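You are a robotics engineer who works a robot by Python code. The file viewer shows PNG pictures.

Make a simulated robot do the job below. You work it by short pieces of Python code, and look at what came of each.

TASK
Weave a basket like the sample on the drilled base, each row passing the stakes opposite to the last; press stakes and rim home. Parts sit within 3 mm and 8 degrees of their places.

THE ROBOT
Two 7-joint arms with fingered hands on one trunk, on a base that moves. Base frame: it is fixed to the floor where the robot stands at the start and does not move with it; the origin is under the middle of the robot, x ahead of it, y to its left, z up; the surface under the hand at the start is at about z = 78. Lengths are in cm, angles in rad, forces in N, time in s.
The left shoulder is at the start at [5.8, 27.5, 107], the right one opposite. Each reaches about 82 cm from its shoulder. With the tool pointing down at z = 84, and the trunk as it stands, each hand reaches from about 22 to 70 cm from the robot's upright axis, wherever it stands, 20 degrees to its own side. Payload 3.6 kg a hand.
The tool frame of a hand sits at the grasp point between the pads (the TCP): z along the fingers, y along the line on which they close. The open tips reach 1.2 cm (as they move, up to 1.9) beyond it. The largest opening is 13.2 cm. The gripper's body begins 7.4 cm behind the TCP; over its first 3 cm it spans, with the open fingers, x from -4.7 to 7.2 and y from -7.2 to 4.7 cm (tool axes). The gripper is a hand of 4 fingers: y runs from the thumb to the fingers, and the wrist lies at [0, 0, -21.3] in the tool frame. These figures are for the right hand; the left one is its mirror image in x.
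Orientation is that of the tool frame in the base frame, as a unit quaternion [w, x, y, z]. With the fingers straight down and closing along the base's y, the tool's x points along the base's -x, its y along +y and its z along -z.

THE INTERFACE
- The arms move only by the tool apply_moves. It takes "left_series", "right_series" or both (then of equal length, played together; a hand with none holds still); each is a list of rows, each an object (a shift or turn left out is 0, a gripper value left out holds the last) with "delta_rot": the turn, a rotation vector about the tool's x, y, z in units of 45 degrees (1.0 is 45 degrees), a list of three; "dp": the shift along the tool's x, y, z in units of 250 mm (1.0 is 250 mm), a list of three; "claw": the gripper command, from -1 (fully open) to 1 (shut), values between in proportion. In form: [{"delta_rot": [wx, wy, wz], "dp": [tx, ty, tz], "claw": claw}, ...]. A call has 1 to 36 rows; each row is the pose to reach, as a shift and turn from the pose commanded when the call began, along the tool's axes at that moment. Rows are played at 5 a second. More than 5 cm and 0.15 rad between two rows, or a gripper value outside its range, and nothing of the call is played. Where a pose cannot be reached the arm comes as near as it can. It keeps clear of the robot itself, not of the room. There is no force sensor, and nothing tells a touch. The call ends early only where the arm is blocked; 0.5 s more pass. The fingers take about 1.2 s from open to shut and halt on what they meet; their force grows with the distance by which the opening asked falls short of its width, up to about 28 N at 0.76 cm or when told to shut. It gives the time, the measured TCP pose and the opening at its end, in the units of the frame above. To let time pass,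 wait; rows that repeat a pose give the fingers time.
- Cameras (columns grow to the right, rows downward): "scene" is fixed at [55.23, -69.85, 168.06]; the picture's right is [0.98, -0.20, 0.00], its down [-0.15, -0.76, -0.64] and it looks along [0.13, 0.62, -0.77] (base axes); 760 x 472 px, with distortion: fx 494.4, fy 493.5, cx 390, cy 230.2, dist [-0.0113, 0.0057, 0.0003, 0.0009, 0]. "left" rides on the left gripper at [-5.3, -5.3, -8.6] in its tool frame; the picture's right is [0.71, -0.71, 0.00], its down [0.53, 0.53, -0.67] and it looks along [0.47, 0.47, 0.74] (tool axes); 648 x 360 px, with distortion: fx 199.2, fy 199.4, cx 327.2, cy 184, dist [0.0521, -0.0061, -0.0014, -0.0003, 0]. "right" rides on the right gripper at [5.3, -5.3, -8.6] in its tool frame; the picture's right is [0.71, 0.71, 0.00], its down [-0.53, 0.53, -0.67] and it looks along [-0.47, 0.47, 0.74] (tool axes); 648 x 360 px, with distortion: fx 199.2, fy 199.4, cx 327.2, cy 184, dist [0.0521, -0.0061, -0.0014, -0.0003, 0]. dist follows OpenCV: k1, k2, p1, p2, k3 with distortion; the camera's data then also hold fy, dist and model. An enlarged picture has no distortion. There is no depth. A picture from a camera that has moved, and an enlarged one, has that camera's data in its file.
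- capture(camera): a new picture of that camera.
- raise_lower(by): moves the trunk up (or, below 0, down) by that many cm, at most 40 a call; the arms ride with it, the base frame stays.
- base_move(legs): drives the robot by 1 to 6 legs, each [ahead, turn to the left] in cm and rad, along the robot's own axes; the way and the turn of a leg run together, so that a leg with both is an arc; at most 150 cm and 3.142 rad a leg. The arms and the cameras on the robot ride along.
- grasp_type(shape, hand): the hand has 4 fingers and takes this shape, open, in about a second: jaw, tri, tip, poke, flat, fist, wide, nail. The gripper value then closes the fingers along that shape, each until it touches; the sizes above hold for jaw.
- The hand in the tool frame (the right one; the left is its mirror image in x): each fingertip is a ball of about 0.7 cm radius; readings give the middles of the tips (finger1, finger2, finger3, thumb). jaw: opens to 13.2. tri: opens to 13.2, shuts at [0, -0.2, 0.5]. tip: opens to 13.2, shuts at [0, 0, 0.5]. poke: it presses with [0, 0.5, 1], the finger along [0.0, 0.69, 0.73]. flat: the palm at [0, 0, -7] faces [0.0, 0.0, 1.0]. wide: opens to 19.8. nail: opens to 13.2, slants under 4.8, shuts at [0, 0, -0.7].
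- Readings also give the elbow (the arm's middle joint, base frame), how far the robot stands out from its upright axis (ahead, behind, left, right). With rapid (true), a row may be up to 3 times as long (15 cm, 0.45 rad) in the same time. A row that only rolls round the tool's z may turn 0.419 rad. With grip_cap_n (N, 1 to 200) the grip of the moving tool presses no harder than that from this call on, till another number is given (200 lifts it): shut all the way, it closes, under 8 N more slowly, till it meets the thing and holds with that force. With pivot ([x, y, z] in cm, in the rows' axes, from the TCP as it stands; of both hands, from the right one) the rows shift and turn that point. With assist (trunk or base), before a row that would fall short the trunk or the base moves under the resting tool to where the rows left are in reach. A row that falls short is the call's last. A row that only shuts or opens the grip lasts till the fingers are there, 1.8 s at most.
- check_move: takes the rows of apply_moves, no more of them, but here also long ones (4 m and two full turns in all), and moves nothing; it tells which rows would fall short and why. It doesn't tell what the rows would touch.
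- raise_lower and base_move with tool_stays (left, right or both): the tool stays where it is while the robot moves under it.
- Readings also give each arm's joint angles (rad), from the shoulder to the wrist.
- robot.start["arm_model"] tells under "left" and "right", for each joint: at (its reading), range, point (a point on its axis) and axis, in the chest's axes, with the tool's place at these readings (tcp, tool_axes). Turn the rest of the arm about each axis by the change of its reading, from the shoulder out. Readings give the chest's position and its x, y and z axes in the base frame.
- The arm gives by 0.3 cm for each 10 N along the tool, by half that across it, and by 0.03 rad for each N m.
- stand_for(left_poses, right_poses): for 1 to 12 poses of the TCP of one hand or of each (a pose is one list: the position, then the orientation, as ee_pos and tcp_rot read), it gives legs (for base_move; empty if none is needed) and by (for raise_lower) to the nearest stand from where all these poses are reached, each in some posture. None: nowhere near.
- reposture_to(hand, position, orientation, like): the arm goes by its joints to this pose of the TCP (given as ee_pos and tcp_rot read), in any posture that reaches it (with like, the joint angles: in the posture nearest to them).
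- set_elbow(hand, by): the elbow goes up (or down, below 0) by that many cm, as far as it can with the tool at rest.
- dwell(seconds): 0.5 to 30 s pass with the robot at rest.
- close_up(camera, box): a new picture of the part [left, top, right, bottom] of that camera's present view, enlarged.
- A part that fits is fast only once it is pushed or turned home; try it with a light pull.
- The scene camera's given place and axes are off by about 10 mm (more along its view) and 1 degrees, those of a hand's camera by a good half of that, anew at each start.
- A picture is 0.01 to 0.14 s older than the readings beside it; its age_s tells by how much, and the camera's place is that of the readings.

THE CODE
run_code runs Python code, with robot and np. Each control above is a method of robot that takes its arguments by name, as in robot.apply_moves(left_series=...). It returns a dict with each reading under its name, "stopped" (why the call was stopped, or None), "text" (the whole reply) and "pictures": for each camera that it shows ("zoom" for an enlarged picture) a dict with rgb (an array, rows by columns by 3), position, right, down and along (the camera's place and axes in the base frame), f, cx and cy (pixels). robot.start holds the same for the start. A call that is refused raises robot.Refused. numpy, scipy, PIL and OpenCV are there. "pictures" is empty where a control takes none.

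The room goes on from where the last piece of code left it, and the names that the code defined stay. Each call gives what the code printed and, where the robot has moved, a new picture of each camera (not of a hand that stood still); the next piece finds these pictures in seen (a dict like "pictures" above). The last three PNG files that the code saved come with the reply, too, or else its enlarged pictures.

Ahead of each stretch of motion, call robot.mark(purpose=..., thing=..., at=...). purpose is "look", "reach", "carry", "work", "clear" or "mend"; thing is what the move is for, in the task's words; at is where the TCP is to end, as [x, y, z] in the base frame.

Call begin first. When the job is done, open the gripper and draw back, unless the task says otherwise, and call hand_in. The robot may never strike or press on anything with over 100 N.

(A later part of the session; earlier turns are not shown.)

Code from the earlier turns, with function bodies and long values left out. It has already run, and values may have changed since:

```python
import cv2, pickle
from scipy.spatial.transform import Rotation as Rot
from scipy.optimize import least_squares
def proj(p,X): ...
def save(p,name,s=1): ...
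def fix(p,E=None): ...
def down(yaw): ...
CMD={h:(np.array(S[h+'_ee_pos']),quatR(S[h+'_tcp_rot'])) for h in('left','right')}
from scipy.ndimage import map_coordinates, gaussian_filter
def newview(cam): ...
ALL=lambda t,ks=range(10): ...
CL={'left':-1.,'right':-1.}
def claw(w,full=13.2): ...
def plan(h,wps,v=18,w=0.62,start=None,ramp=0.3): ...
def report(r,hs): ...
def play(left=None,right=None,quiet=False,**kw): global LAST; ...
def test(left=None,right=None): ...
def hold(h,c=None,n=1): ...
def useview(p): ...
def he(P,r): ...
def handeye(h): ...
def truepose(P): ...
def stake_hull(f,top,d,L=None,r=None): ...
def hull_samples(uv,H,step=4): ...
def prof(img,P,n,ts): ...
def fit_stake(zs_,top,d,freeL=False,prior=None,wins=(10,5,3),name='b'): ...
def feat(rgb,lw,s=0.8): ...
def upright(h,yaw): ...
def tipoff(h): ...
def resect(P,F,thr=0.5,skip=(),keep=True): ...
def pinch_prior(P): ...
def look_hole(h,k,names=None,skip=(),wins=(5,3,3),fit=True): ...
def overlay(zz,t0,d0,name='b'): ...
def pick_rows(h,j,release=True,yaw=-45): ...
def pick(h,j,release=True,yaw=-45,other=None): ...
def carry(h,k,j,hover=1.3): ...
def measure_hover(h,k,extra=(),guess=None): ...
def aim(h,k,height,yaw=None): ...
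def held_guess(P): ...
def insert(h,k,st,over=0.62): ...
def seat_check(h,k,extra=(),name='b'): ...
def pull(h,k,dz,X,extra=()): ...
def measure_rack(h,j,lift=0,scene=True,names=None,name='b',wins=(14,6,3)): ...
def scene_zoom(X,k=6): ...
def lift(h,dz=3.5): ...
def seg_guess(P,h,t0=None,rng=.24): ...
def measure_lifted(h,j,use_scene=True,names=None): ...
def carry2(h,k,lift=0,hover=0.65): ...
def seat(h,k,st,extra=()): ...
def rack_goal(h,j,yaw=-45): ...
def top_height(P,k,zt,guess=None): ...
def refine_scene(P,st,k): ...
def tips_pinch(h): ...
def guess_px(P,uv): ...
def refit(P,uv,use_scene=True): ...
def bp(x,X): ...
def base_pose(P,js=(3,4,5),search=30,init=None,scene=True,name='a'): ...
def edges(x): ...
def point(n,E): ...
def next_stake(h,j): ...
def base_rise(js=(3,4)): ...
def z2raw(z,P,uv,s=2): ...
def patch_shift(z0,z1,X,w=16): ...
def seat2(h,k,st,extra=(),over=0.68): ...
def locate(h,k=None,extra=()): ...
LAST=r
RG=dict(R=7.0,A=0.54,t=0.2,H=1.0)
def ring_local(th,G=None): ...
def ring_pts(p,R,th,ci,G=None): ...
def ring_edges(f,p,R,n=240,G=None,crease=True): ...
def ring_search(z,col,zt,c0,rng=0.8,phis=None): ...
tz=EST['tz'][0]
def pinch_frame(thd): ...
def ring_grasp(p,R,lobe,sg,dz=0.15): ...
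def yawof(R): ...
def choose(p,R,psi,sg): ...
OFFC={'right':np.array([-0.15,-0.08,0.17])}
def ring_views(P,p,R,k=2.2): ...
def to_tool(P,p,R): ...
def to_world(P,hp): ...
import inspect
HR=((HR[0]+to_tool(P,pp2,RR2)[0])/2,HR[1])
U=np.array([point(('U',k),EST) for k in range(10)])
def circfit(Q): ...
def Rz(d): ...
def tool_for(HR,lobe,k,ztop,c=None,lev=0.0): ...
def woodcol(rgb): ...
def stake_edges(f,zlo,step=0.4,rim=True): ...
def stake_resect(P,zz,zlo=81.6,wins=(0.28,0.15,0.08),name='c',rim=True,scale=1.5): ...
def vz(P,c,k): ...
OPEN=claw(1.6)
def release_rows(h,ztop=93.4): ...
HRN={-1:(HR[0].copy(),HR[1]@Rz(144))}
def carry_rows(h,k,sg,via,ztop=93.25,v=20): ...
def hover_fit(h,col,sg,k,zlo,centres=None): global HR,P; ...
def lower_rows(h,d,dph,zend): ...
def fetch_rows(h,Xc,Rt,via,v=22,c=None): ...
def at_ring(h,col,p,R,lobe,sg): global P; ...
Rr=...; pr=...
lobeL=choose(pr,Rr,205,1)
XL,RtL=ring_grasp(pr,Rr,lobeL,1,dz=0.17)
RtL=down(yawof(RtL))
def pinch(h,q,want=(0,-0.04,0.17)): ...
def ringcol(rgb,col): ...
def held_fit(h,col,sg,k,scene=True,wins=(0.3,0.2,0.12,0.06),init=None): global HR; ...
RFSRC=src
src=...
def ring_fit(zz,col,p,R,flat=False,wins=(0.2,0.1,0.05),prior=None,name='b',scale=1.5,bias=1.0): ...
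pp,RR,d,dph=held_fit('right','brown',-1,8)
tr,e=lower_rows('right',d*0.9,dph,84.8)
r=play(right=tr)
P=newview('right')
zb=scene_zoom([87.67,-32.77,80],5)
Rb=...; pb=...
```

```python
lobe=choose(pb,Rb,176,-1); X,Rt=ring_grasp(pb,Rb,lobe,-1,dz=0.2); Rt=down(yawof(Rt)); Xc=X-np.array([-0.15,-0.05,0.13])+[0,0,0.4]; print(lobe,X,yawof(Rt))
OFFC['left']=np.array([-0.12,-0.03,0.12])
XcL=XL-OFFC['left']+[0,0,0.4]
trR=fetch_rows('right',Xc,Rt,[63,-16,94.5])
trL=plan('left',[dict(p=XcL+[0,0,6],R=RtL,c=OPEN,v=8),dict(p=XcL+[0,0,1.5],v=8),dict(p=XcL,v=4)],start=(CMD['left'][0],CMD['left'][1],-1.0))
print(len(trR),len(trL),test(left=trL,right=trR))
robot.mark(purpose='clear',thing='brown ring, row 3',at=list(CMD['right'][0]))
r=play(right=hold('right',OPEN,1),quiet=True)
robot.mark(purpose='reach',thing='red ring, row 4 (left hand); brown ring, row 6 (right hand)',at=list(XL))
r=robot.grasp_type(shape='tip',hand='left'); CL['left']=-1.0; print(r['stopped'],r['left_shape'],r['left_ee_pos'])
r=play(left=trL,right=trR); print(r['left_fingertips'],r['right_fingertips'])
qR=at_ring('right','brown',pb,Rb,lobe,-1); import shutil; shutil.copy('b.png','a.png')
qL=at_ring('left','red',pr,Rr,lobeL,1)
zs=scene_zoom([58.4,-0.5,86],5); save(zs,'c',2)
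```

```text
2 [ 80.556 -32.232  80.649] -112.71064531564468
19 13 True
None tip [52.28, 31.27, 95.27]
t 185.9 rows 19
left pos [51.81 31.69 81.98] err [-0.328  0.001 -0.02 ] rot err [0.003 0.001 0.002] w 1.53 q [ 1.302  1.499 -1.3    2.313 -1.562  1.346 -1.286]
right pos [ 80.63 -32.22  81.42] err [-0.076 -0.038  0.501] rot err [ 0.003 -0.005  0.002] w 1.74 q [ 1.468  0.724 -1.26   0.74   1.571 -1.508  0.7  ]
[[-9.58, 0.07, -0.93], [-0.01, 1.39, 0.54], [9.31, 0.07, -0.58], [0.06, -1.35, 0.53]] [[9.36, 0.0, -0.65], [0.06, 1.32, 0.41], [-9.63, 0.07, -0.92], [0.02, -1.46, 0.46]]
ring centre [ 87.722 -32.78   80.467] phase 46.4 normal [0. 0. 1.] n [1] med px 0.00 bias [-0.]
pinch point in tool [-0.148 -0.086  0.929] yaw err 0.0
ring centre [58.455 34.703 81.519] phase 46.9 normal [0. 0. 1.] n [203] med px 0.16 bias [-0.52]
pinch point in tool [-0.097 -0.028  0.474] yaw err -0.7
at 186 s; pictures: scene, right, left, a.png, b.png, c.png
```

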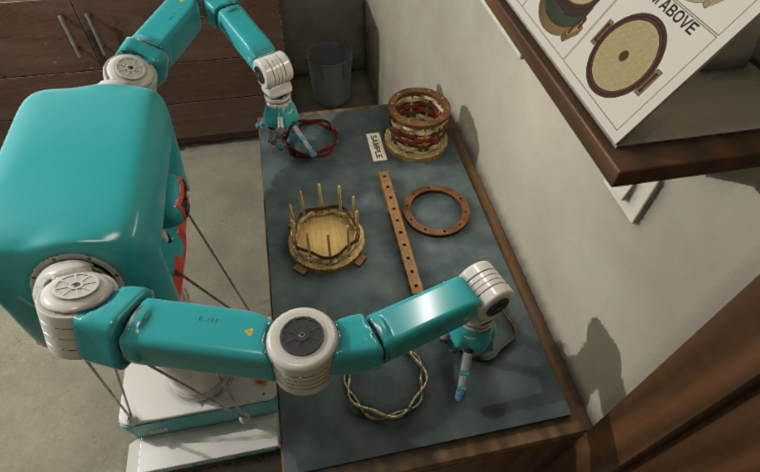

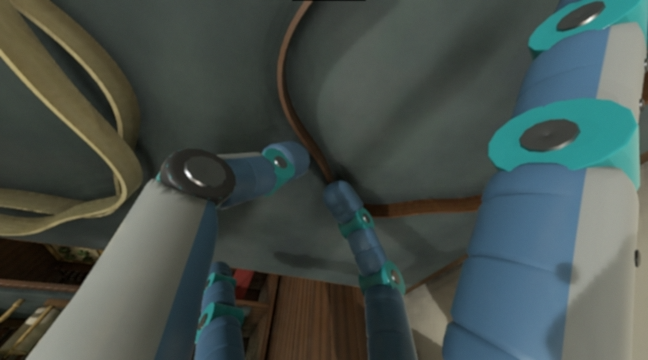

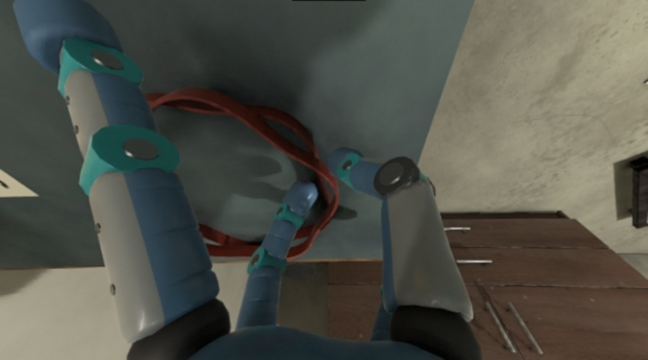

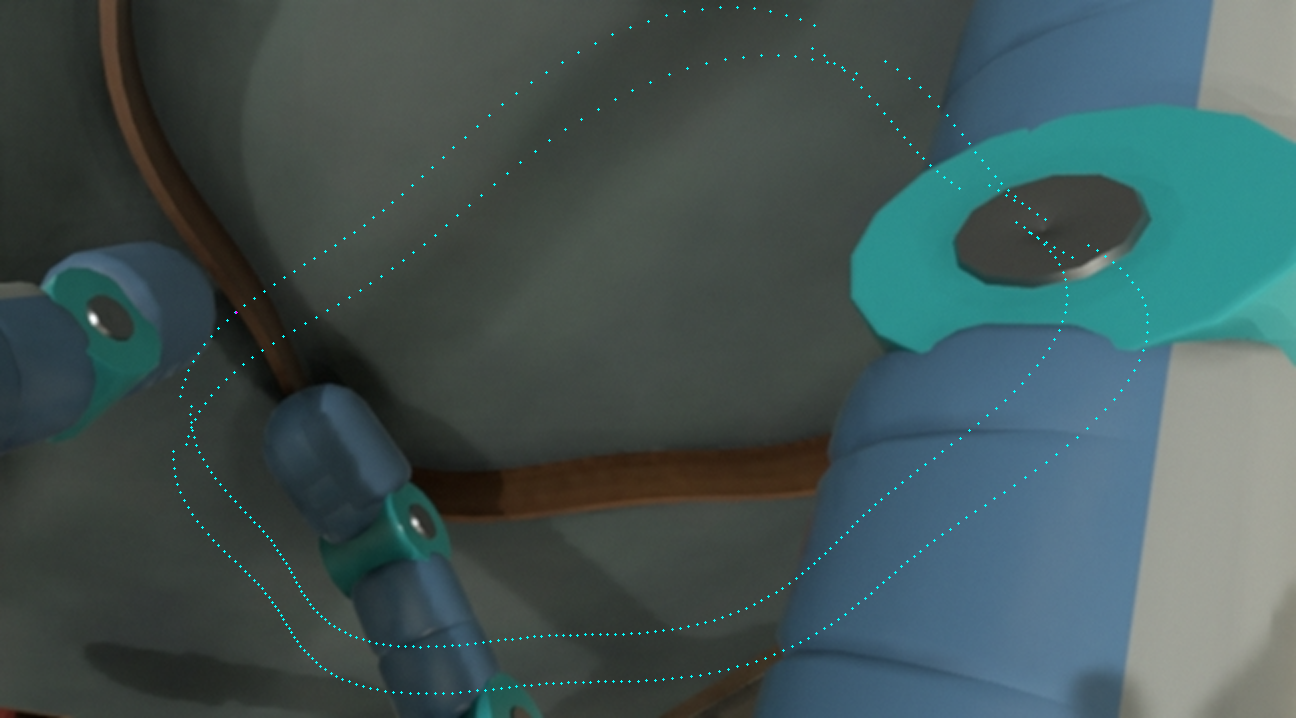

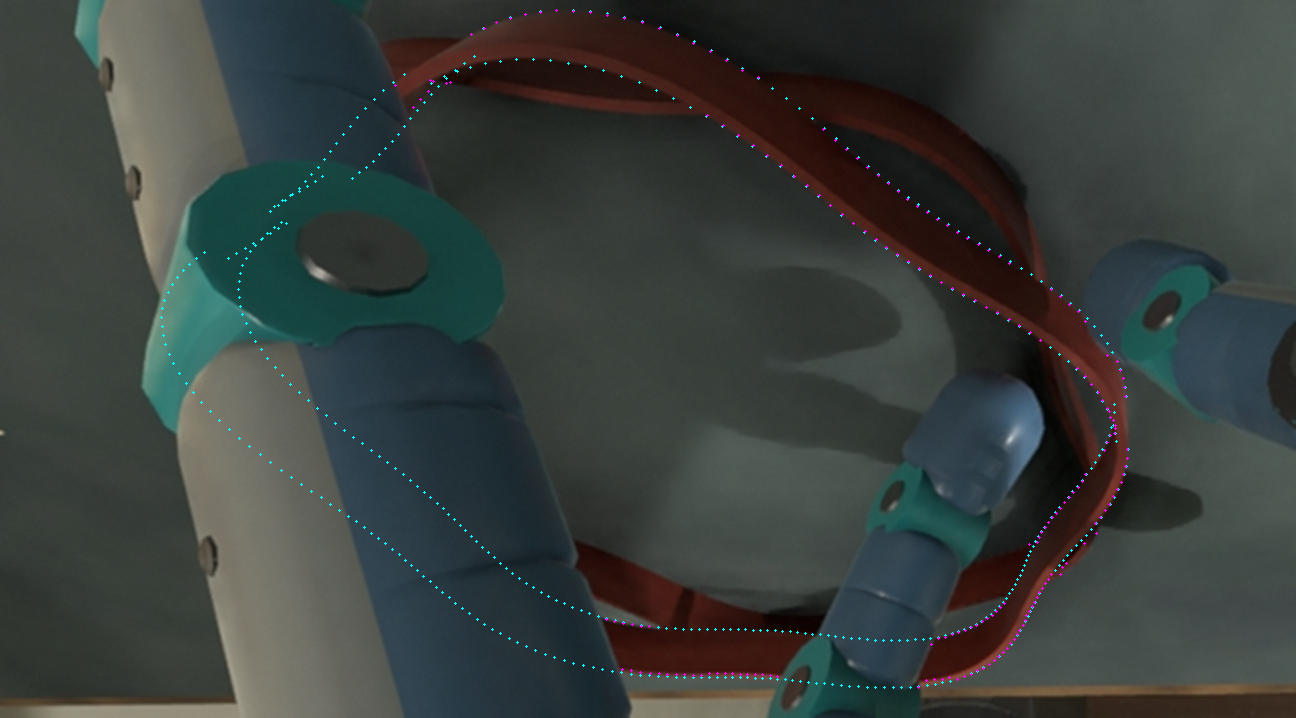

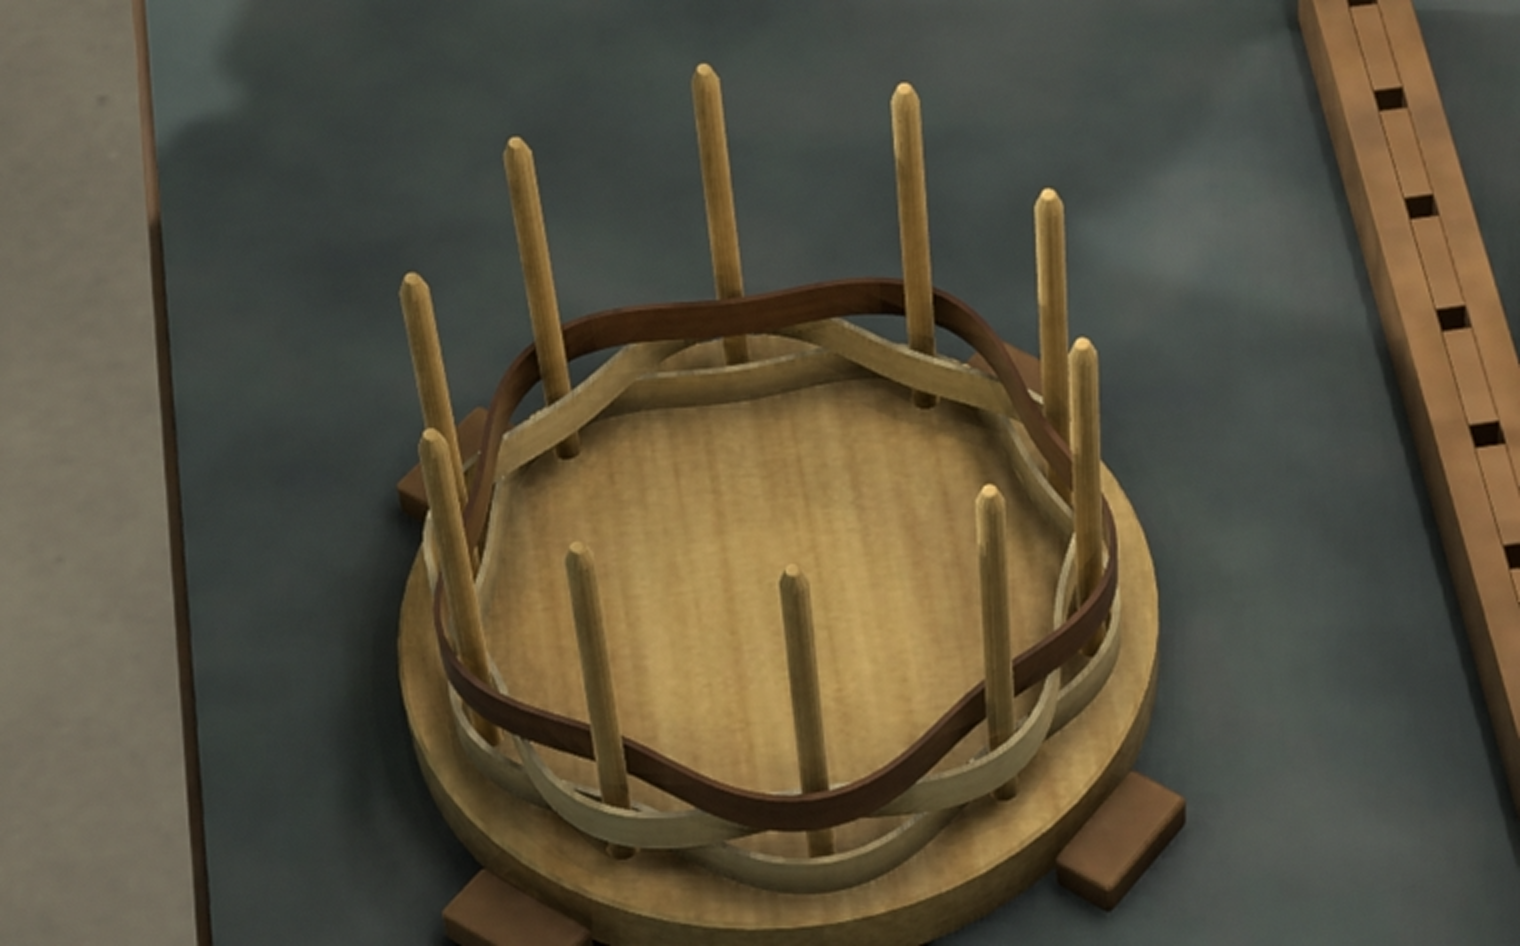

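```python
print(LAST['text'])
zb=scene_zoom([84,-29,80],4); save(zb,'a',2)
Pr=newview('right'); save(Pr,'b',2)
for a in trR: print(a[0],round(yawof(a[1])),round(a[2],2))
```

```text
clock: 185.9
left_ee_pos: [51.81, 31.69, 81.98]
left_tcp_rot: [-0.001, 0.397, 0.918, 0.001]
left_grip_width: 1.53
left_shape: tip
left_fingertips: [[-9.58, 0.07, -0.93], [-0.01, 1.39, 0.54], [9.31, 0.07, -0.58], [0.06, -1.35, 0.53]]
left_joint angles: [1.302, 1.499, -1.3, 2.313, -1.562, 1.346, -1.286]
left_elbow: [36.42, 55.38, 110.08]
right_ee_pos: [80.63, -32.22, 81.42]
right_tcp_rot: [0.0, 0.832, 0.555, 0.003]
right_grip_width: 1.74
right_shape: tip
right_fingertips: [[9.36, 0.0, -0.65], [0.06, 1.32, 0.41], [-9.63, 0.07, -0.92], [0.02, -1.46, 0.46]]
right_joint angles: [1.468, 0.724, -1.26, 0.74, 1.571, -1.508, 0.7]
right_elbow: [51.99, -38.1, 104.48]
left joints allow a turn about the tool's z of: [1.571, -4.189]
right joints allow a turn about the tool's z of: [2.269, -3.665]
trunk travel left (down, up): [-31.9, 35.6]
robot x, y, heading: [16.92, 0.17, 0.002]
stands out: [68.8, 26.1, 62.6, 44.1]
chest position: [18.62, 0.06, 104.34]
chest axes: [[0.9967, 0.0006, -0.0811], [-0.0006, 1.0, -0.0003], [0.0811, 0.0003, 0.9967]]
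[51.473 -0.993 85.262] -104 0.76
[51.473 -0.993 87.468] -104 0.76
[51.473 -0.993 90.242] -104 0.76
[51.473 -0.993 93.016] -104 0.76
[52.777 -2.691 94.943] -104 0.76
[55.432 -6.147 94.828] -104 0.76
[58.087 -9.603 94.713] -104 0.76
[ 60.768 -13.035  94.529] -104 0.76
[ 63.605 -16.279  93.895] -104 0.76
[ 66.574 -19.259  92.76 ] -105 0.76
[ 69.603 -22.034  91.3  ] -107 0.76
[ 72.633 -24.804  89.832] -109 0.76
[ 75.663 -27.573  88.363] -110 0.76
[ 78.693 -30.342  86.895] -112 0.76
[ 80.642 -32.123  84.952] -113 0.76
[ 80.706 -32.182  82.978] -113 0.76
[ 80.706 -32.182  81.91 ] -113 0.76
[ 80.706 -32.182  81.183] -113 0.76
[ 80.706 -32.182  80.919] -113 0.76
at 186 s; pictures: a.png, b.png
```

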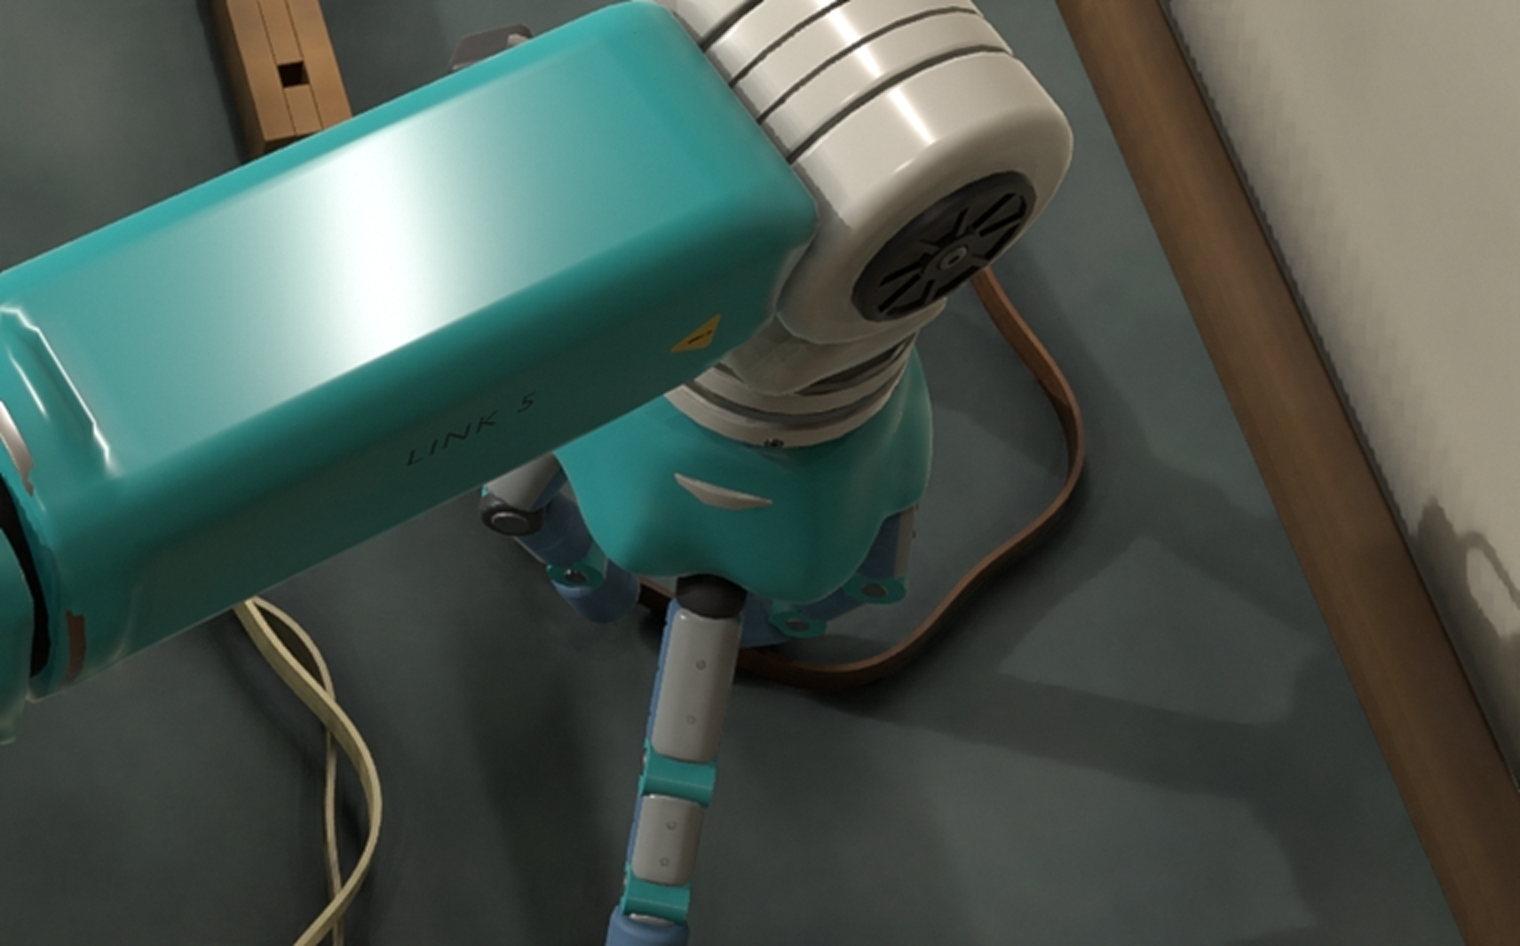

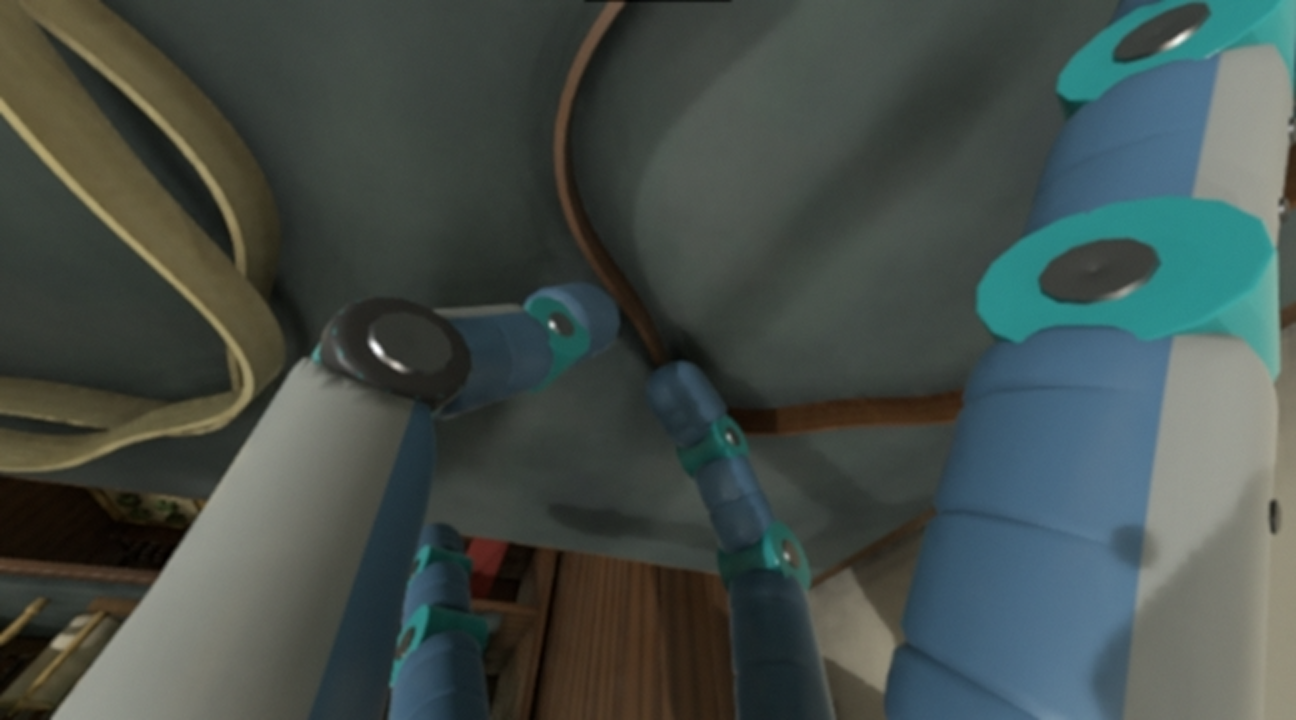

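```python
zb=scene_zoom([84,-27,80],4)
pb2,Rb2=ring_search(zb,'brown',tz+1.1,(84.3,-26.3),rng=1.5,phis=np.arange(0,72,6))
zh=vz(Pr,(390,130),1.6)
pb2,Rb2,G=ring_fit([zb,zh],'brown',pb2,Rb2,flat=True,wins=(0.3,0.15,0.08),prior=lambda p,R:np.array([(p[2]-tz-1.1)/0.01]),name='b',scale=1.5)
for sg in(-1,1):
  for lb in range(5):
    X_,Rt_=ring_grasp(pb2,Rb2,lb,sg,dz=0.2); print(sg,lb,X_,round(yawof(Rt_)))
```

```text
search [  1.776  85.1   -27.     48.   ] runner-up (other phase) [  0.901  84.8   -27.4    60.   ]
ring centre [ 85.117 -26.892  80.423] phase 47.0 normal [ 0. -0.  1.] n [191, 159] med px 0.63 bias [-0.966 -0.725]
-1 0 [ 91.149 -23.052  80.624] -256
-1 1 [ 83.329 -19.969  80.626] -184
-1 2 [ 77.981 -26.453  80.624] -112
-1 3 [ 82.495 -33.544  80.622] -40
-1 4 [ 90.633 -31.442  80.622] 32
1 0 [ 88.531 -20.609  80.625] -190
1 1 [ 80.197 -21.704  80.625] -118
1 2 [ 78.663 -29.968  80.623] -46
1 3 [ 86.048 -33.981  80.621] 26
1 4 [ 92.148 -28.197  80.623] -262
at 186 s; pictures: b.png
```

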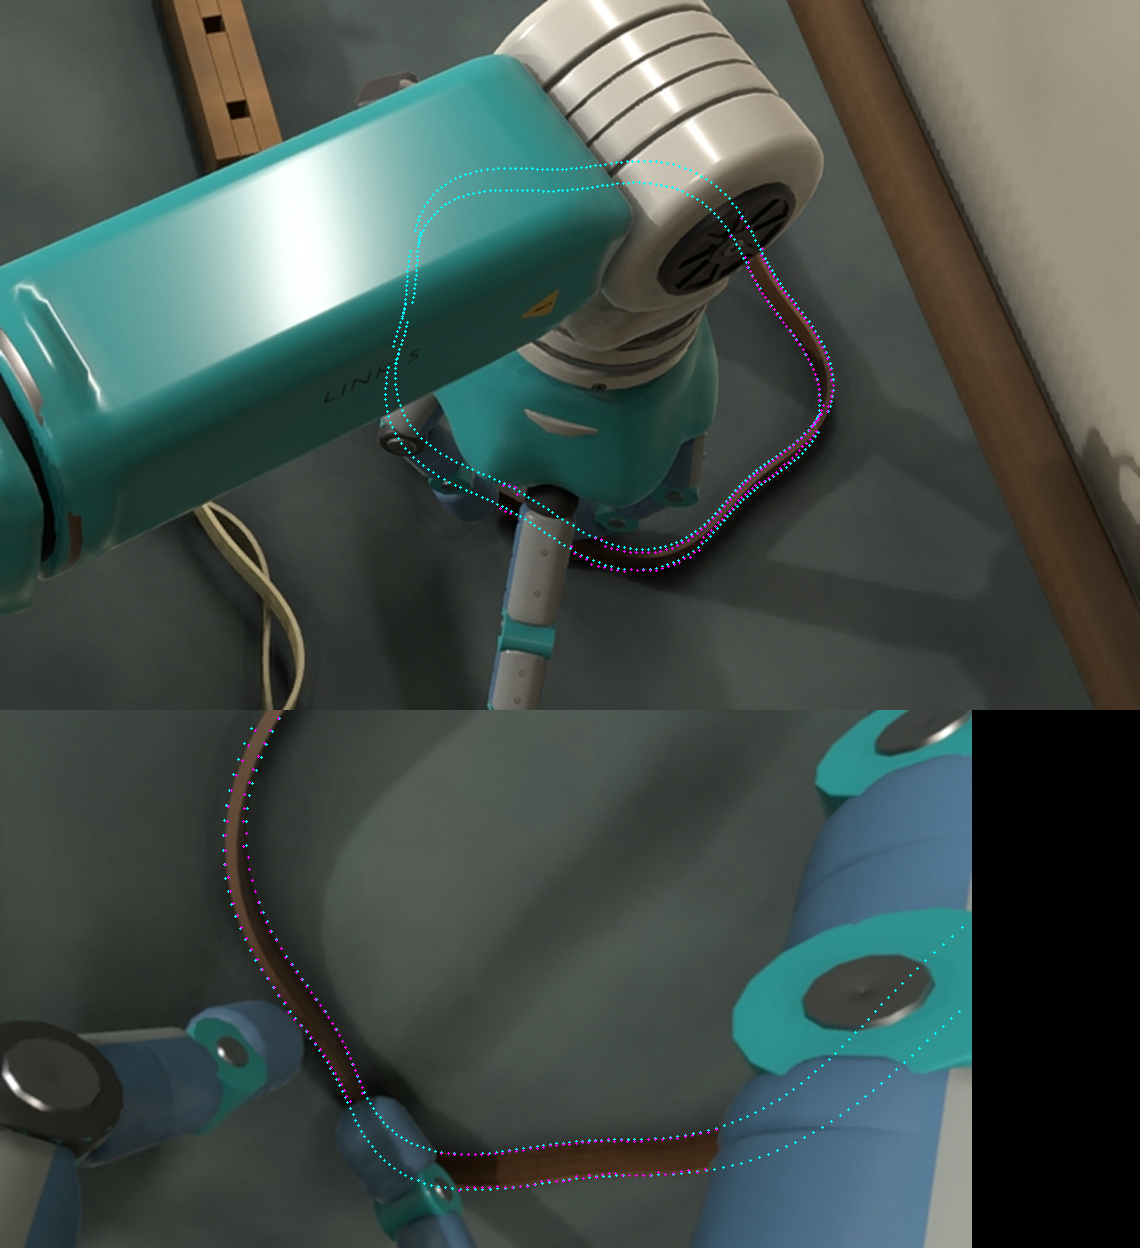

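```python
pb,Rb=pb2,Rb2; lobe=2; X,Rt=ring_grasp(pb,Rb,lobe,-1,dz=0.2); Rt=down(yawof(Rt)); Xc=X-np.array([-0.15,-0.05,0.13])
c0=CMD['right'][0]
robot.mark(purpose='mend',thing='brown ring, row 6',at=list(X+[0,0,2.2]))
r=play(right=plan('right',[dict(p=c0+[0,0,2.6],v=8,b=1.0),dict(p=Xc+[0,0,2.2],R=Rt,v=12)]))
qR=at_ring('right','brown',pb,Rb,lobe,-1); shutil.copy('b.png','a.png')
qL=at_ring('left','red',pr,Rr,lobeL,1)
```

```text
t 187.6 rows 6
right pos [ 78.04 -26.37  82.78] err [-0.091  0.033  0.086] rot err [ 0.002  0.001 -0.001] w 1.66 q [ 1.496  0.766 -1.286  1.019  1.597 -1.524  0.937]
ring centre [ 85.059 -26.804  80.454] phase 47.3 normal [ 0.001 -0.     1.   ] n [304] med px 0.37 bias [-0.713]
pinch point in tool [-0.152 -0.005  2.335] yaw err -0.4
ring centre [58.462 34.703 81.535] phase 46.9 normal [0. 0. 1.] n [206] med px 0.14 bias [-0.534]
pinch point in tool [-0.065 -0.02   0.508] yaw err -0.8
at 188 s; pictures: scene, right, a.png, b.png
```

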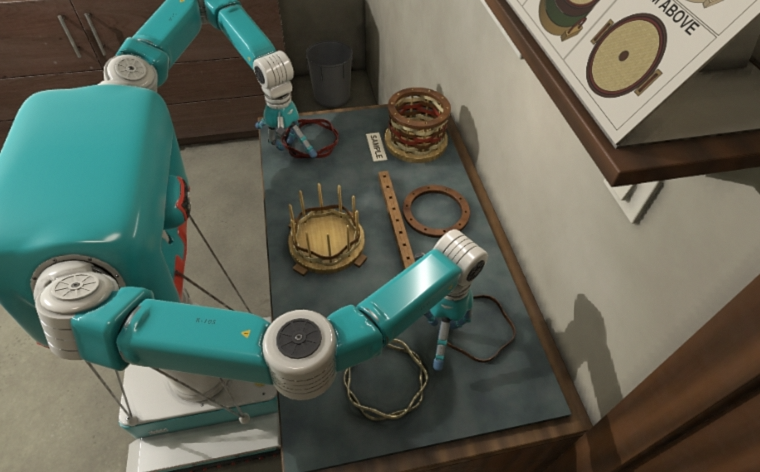

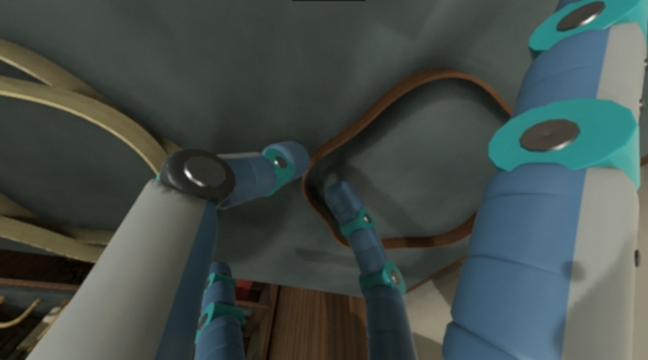

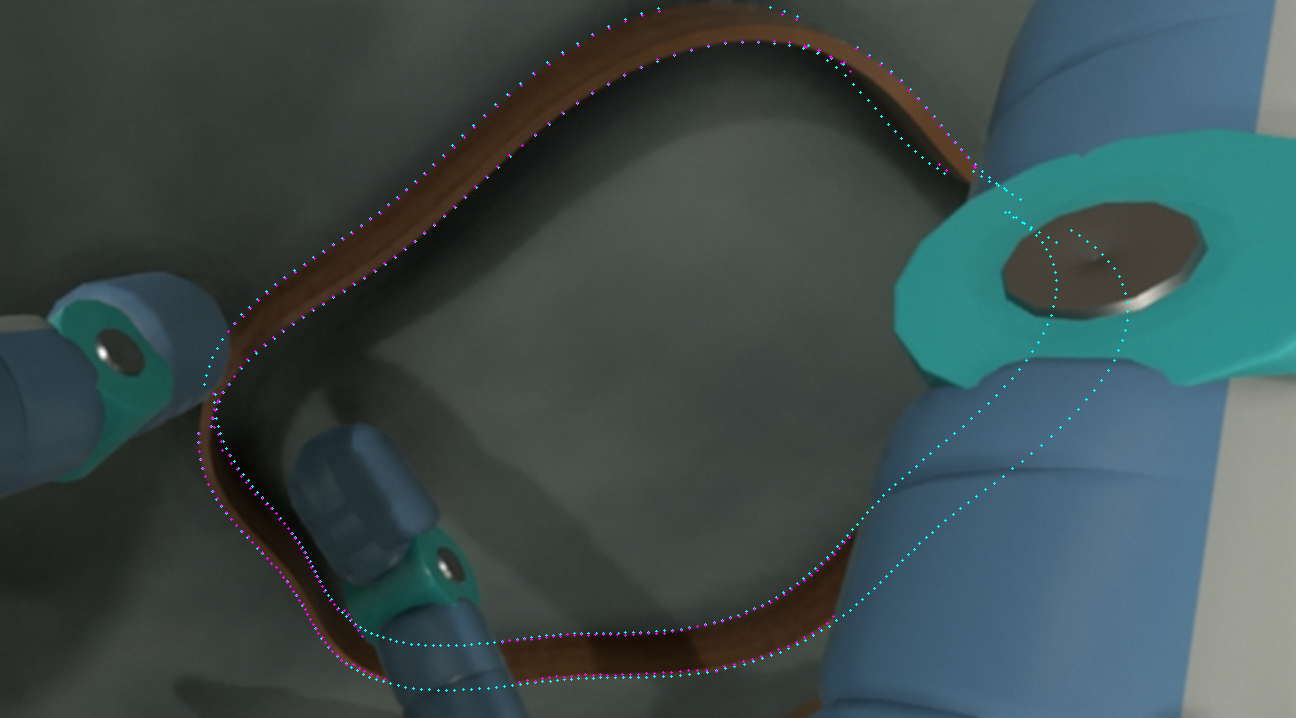

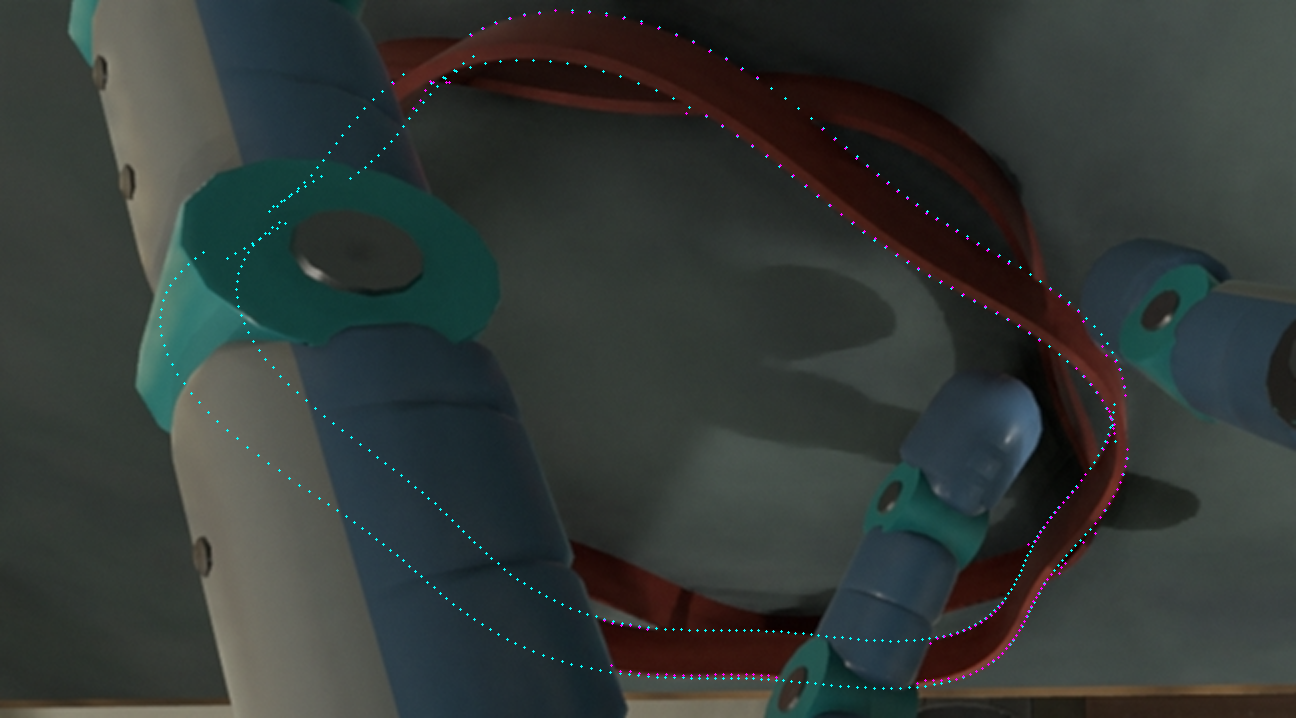

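```python
HRN[-1]=((HRN[-1][0]*2+HR[0])/3,HRN[-1][1])
Mx=np.diag([-1.,1,1]); My=np.diag([1.,-1,1]); HRN[1]=(Mx@HRN[-1][0],Mx@HRN[-1][1]@My)
def hover_fit(h,col,sg,k,zlo,centres=None):
    global P
    P=newview(h); cs=centres or ([(390,95),(385,205)] if h=='right' else [(264,95),(269,205)])
    tp,tR=stake_resect(P,[vz(P,c,3) for c in cs],zlo=zlo,name='c')
    out=held_fit(h,col,sg,k); Q=(U-tp)@tR; print('stakes in tool',np.round(Q[np.argsort(np.abs(Q[:,1]))[:3]],2).tolist())
    return out
robot.mark(purpose='reach',thing='red ring, row 4',at=list(XL))
r=pinch('left',qL,want=(0,0.0,0.17)); print(r['left_fingertips'])
tr,tp=carry_rows('left',7,1,[52,24,95.0],ztop=93.8); ok=test(left=tr); print(ok,tp,yawof(tr[-1][1]))
for a in tr: print(a[0],round(yawof(a[1])),(a[0]+a[1]@HRN[1][0])-[0,0,1.1])
```

```text
t 188.9 rows 2
left pos [52.09 31.61 81.85] err [-0.077 -0.018  0.188] rot err [-0.002  0.001 -0.   ] w 0.01 q [ 1.299  1.494 -1.302  2.311 -1.569  1.344 -1.283]
[[-9.45, 0.02, -0.73], [-0.02, 0.41, 0.5], [9.25, 0.08, -0.51], [-0.02, -0.54, 0.58]]
True [51.387 -0.15  94.173] -76.07821889756153
[52.167 31.628 81.973] -47 [58.562 34.719 80.499]
[52.167 31.628 83.058] -47 [58.562 34.719 81.584]
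[52.164 31.483 85.281] -47 [58.558 34.574 83.808]
[52.122 29.561 88.193] -47 [58.516 32.651 86.719]
[52.07 27.18 91.06] -47 [58.464 30.271 89.587]
[52.008 24.285 93.385] -47 [58.402 27.375 91.911]
[51.936 20.811 94.674] -52 [58.571 23.341 93.2  ]
[51.86  17.1   94.906] -58 [58.73  18.901 93.432]
[51.784 13.373 94.855] -64 [58.805 14.446 93.382]
[51.709  9.646 94.804] -70 [58.803  9.98  93.331]
[51.633  5.922 94.678] -76 [58.723  5.512 93.205]
[51.594  4.046 94.527] -76 [58.683  3.628 93.054]
[51.555  2.193 94.323] -76 [58.645  1.776 92.849]
[51.52   0.497 94.125] -76 [58.61   0.079 92.651]
[51.507 -0.12  94.053] -76 [58.597 -0.538 92.579]
at 189 s; pictures: scene, left
```

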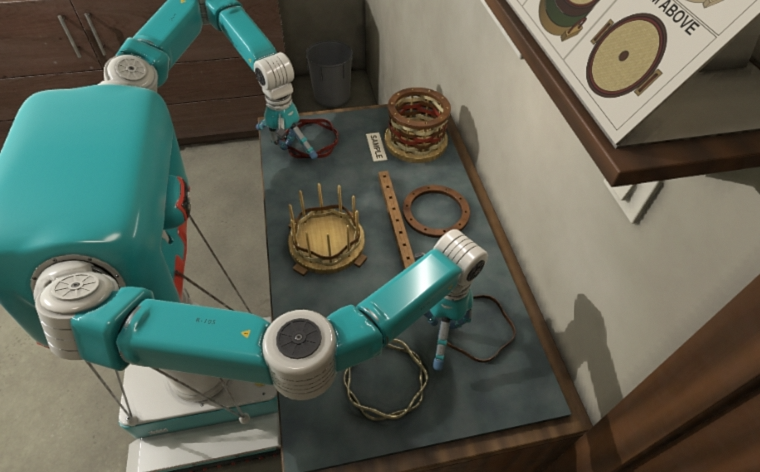

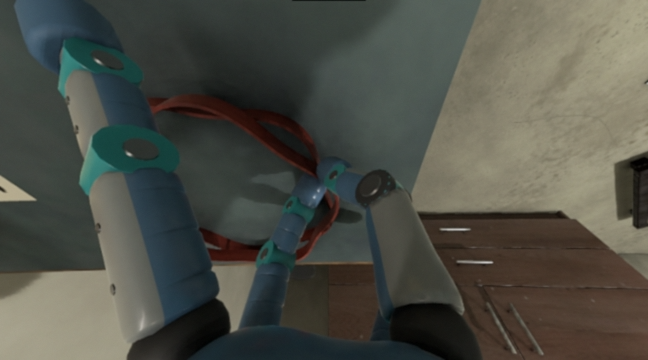

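```python
q=at_ring('left','red',pr,Rr,lobeL,1)
if abs(q[0])<0.3 and q[2]<0.42:
    robot.mark(purpose='carry',thing='red ring, row 4',at=list(tp))
    r=play(left=tr); print(r['left_fingertips'])
    pp,RR,d,dph=hover_fit('left','red',1,7,84.9)
```

```text
ring centre [58.439 34.676 81.475] phase 46.5 normal [0. 0. 1.] n [180] med px 0.22 bias [-0.433]
pinch point in tool [0.084 0.085 0.104] yaw err -0.3
t 192.4 rows 15
left pos [51.31 -0.16 94.3 ] err [-0.197 -0.04   0.247] rot err [0.001 0.002 0.001] w 0.01 q [ 1.845  0.52  -1.222  1.854 -1.312  1.588 -1.168]
[[-7.61, 0.02, 0.42], [-0.02, 0.41, 0.5], [7.54, 0.04, 0.44], [-0.02, -0.54, 0.58]]
stakes: n 198 med px 0.45 V [ 0.153 -0.179 -0.076  0.001 -0.003  0.003] true-cmd [-0.277 -0.098  0.07 ] rot [-0.001  0.002 -0.005]
ring centre [58.444 -0.623 93.713] phase 18.0 normal [ 0.061 -0.003  0.998] n [252, 333] med px 0.30 bias [-0.699 -0.525]
in hand [-2.093  6.916  0.4  ] before [-2.111  6.781  0.374] turn [ 0.015  0.002 -0.003] pinch pt [ 0.007  0.094 -0.025]
off centre [-0.042 -0.056] phase err -0.15
stakes in tool [[-2.59, -0.04, 2.82], [1.62, 0.97, 2.81], [-6.58, 1.62, 2.82]]
at 192 s; pictures: scene, left, c.png, b.png
```

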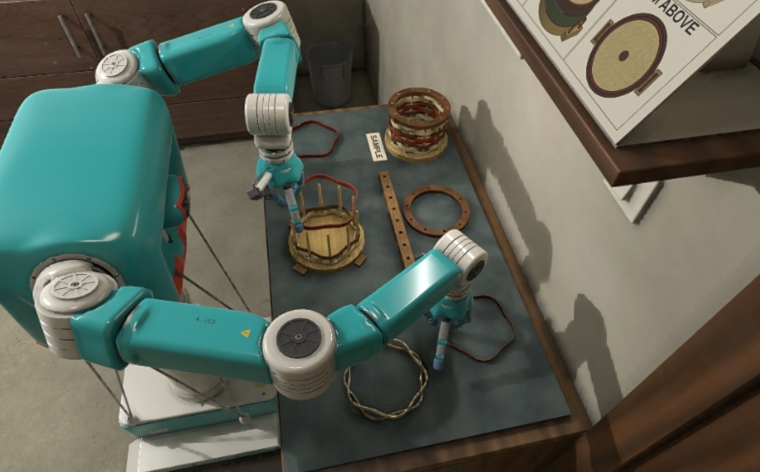

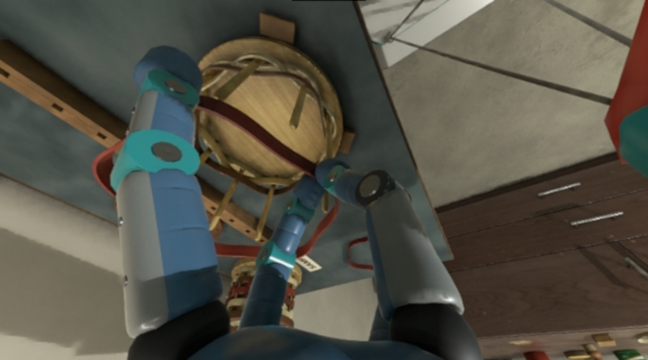

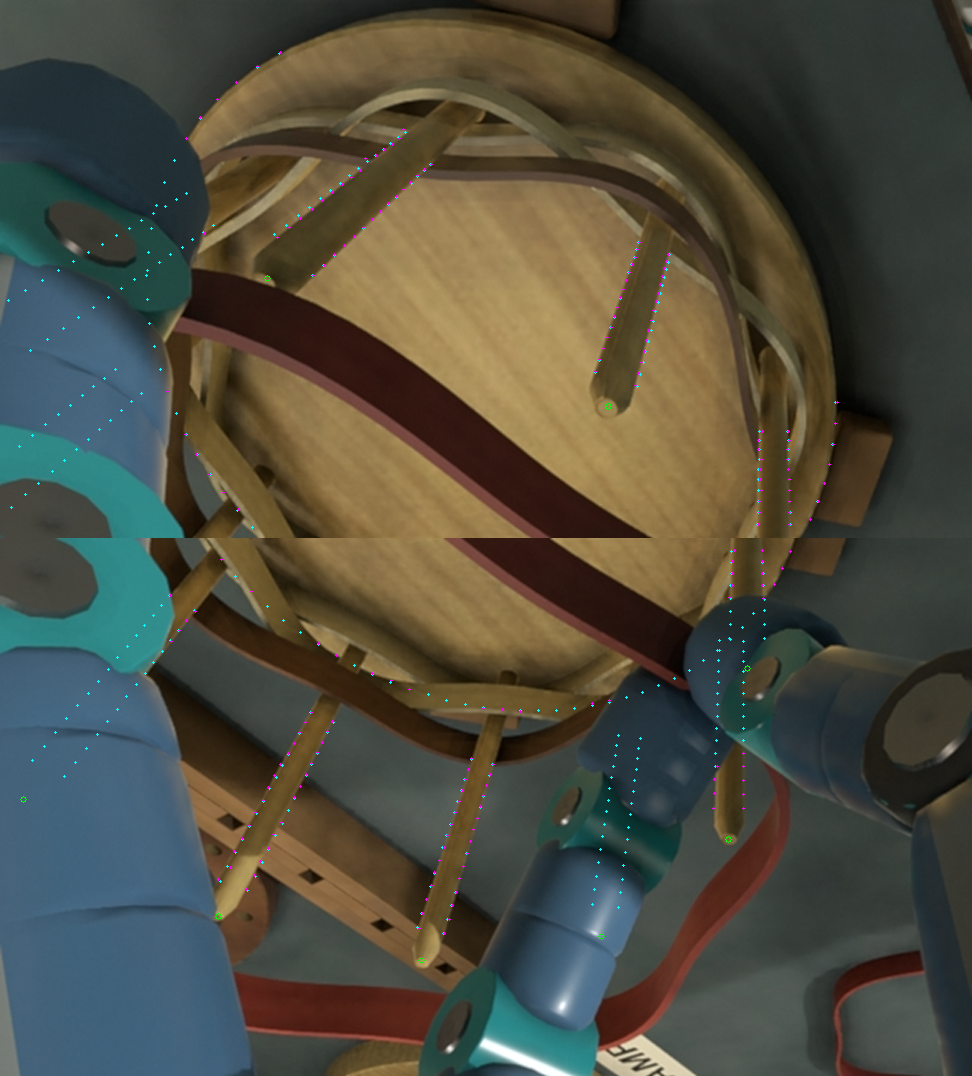

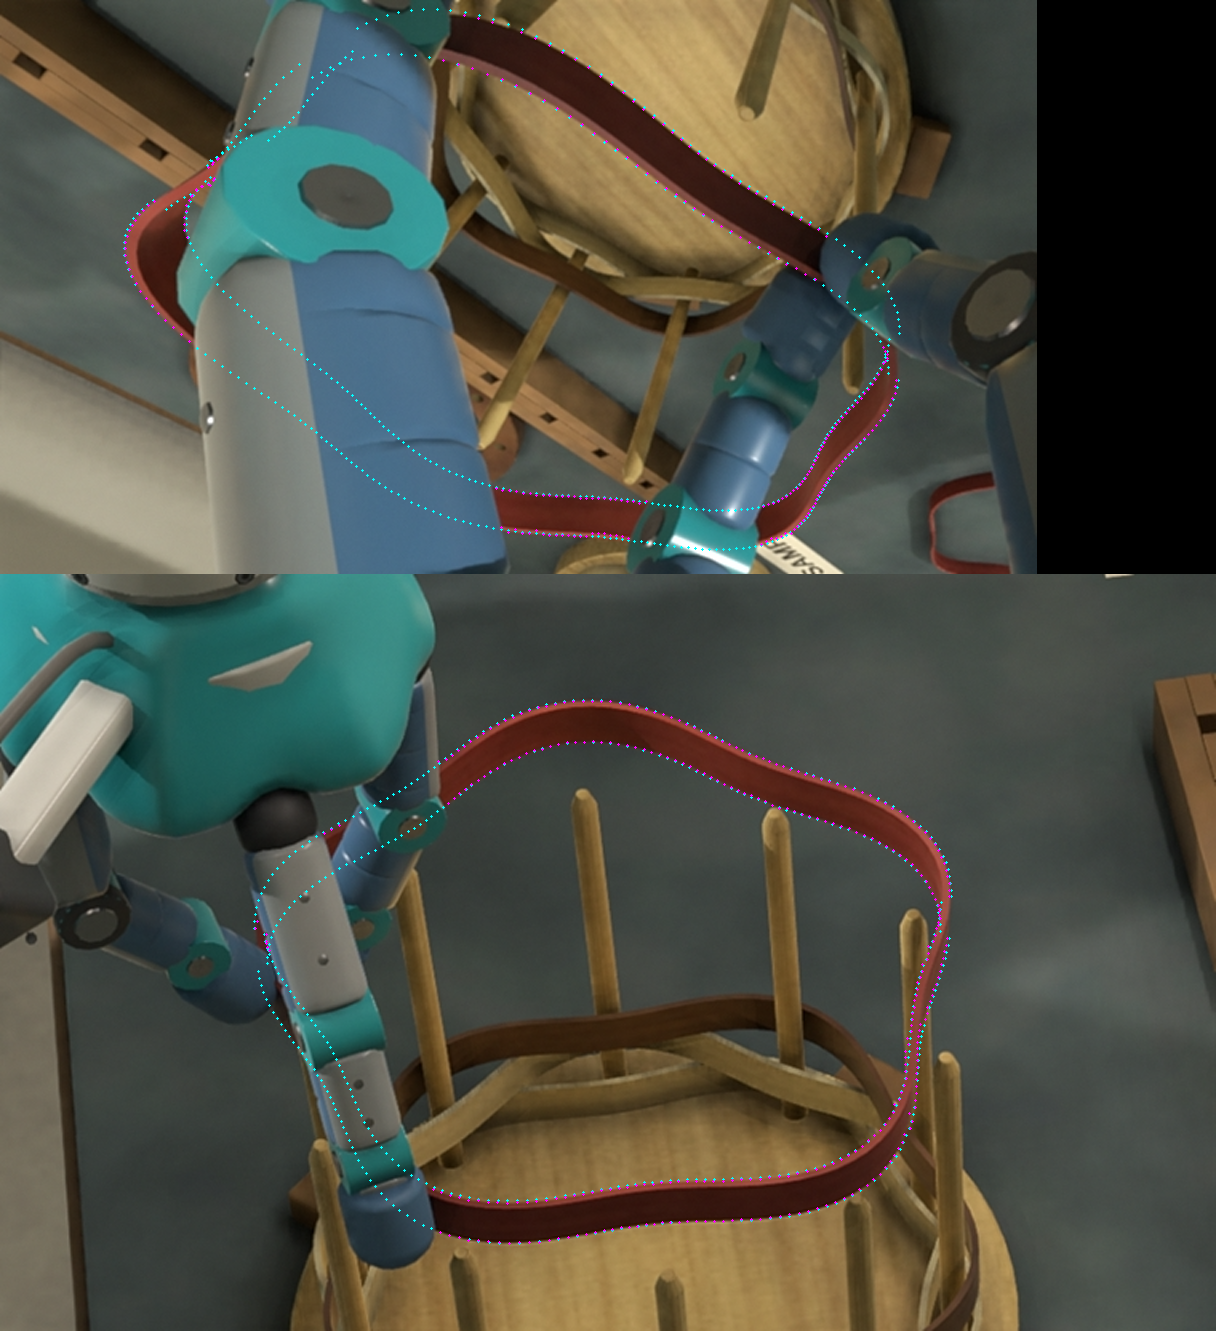

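```python
HRN[1]=(HR[0].copy(),HR[1].copy())
tr,e=lower_rows('left',d,dph,85.75)
robot.mark(purpose='carry',thing='red ring, row 4',at=list(e))
r=play(left=tr); print(r['left_fingertips'])
zs=scene_zoom([58.4,-0.5,86],5); save(zs,'c',2)
zr_=scene_zoom([58.5,34.8,80],6)
pr,Rr=ring_search(zr_,'red',tz+1.1,(58.5,34.7),rng=0.5)
pr,Rr,G=ring_fit([zr_],'red',pr,Rr,flat=True,wins=(0.12,0.07),prior=lambda p,R:np.array([(p[2]-tz-1.1)/0.01]),name='b',scale=2)
lobeL=choose(pr,Rr,170,1); XL,RtL=ring_grasp(pr,Rr,lobeL,1,dz=0.2); RtL=down(yawof(RtL)); print(lobeL,XL,yawof(RtL))
```

```text
t 194.4 rows 9
left pos [51.45  0.06 85.95] err [-0.099  0.124  0.2  ] rot err [-0.002  0.001  0.001] w 0.01 q [ 1.733  0.485 -1.354  1.901 -1.473  1.466 -1.14 ]
[[-7.61, 0.02, 0.42], [-0.02, 0.41, 0.5], [7.54, 0.04, 0.44], [-0.02, -0.54, 0.58]]
search [ 4.072 58.5   34.7    9.   ] runner-up (other phase) [ 1.902 58.6   34.3   21.   ]
ring centre [58.517 34.631 80.45 ] phase 10.3 normal [-0.  0.  1.] n [307] med px 0.16 bias [-0.392]
2 [51.504 36.025 80.648] -82.80039543793106
at 194 s; pictures: scene, left, c.png, b.png
```

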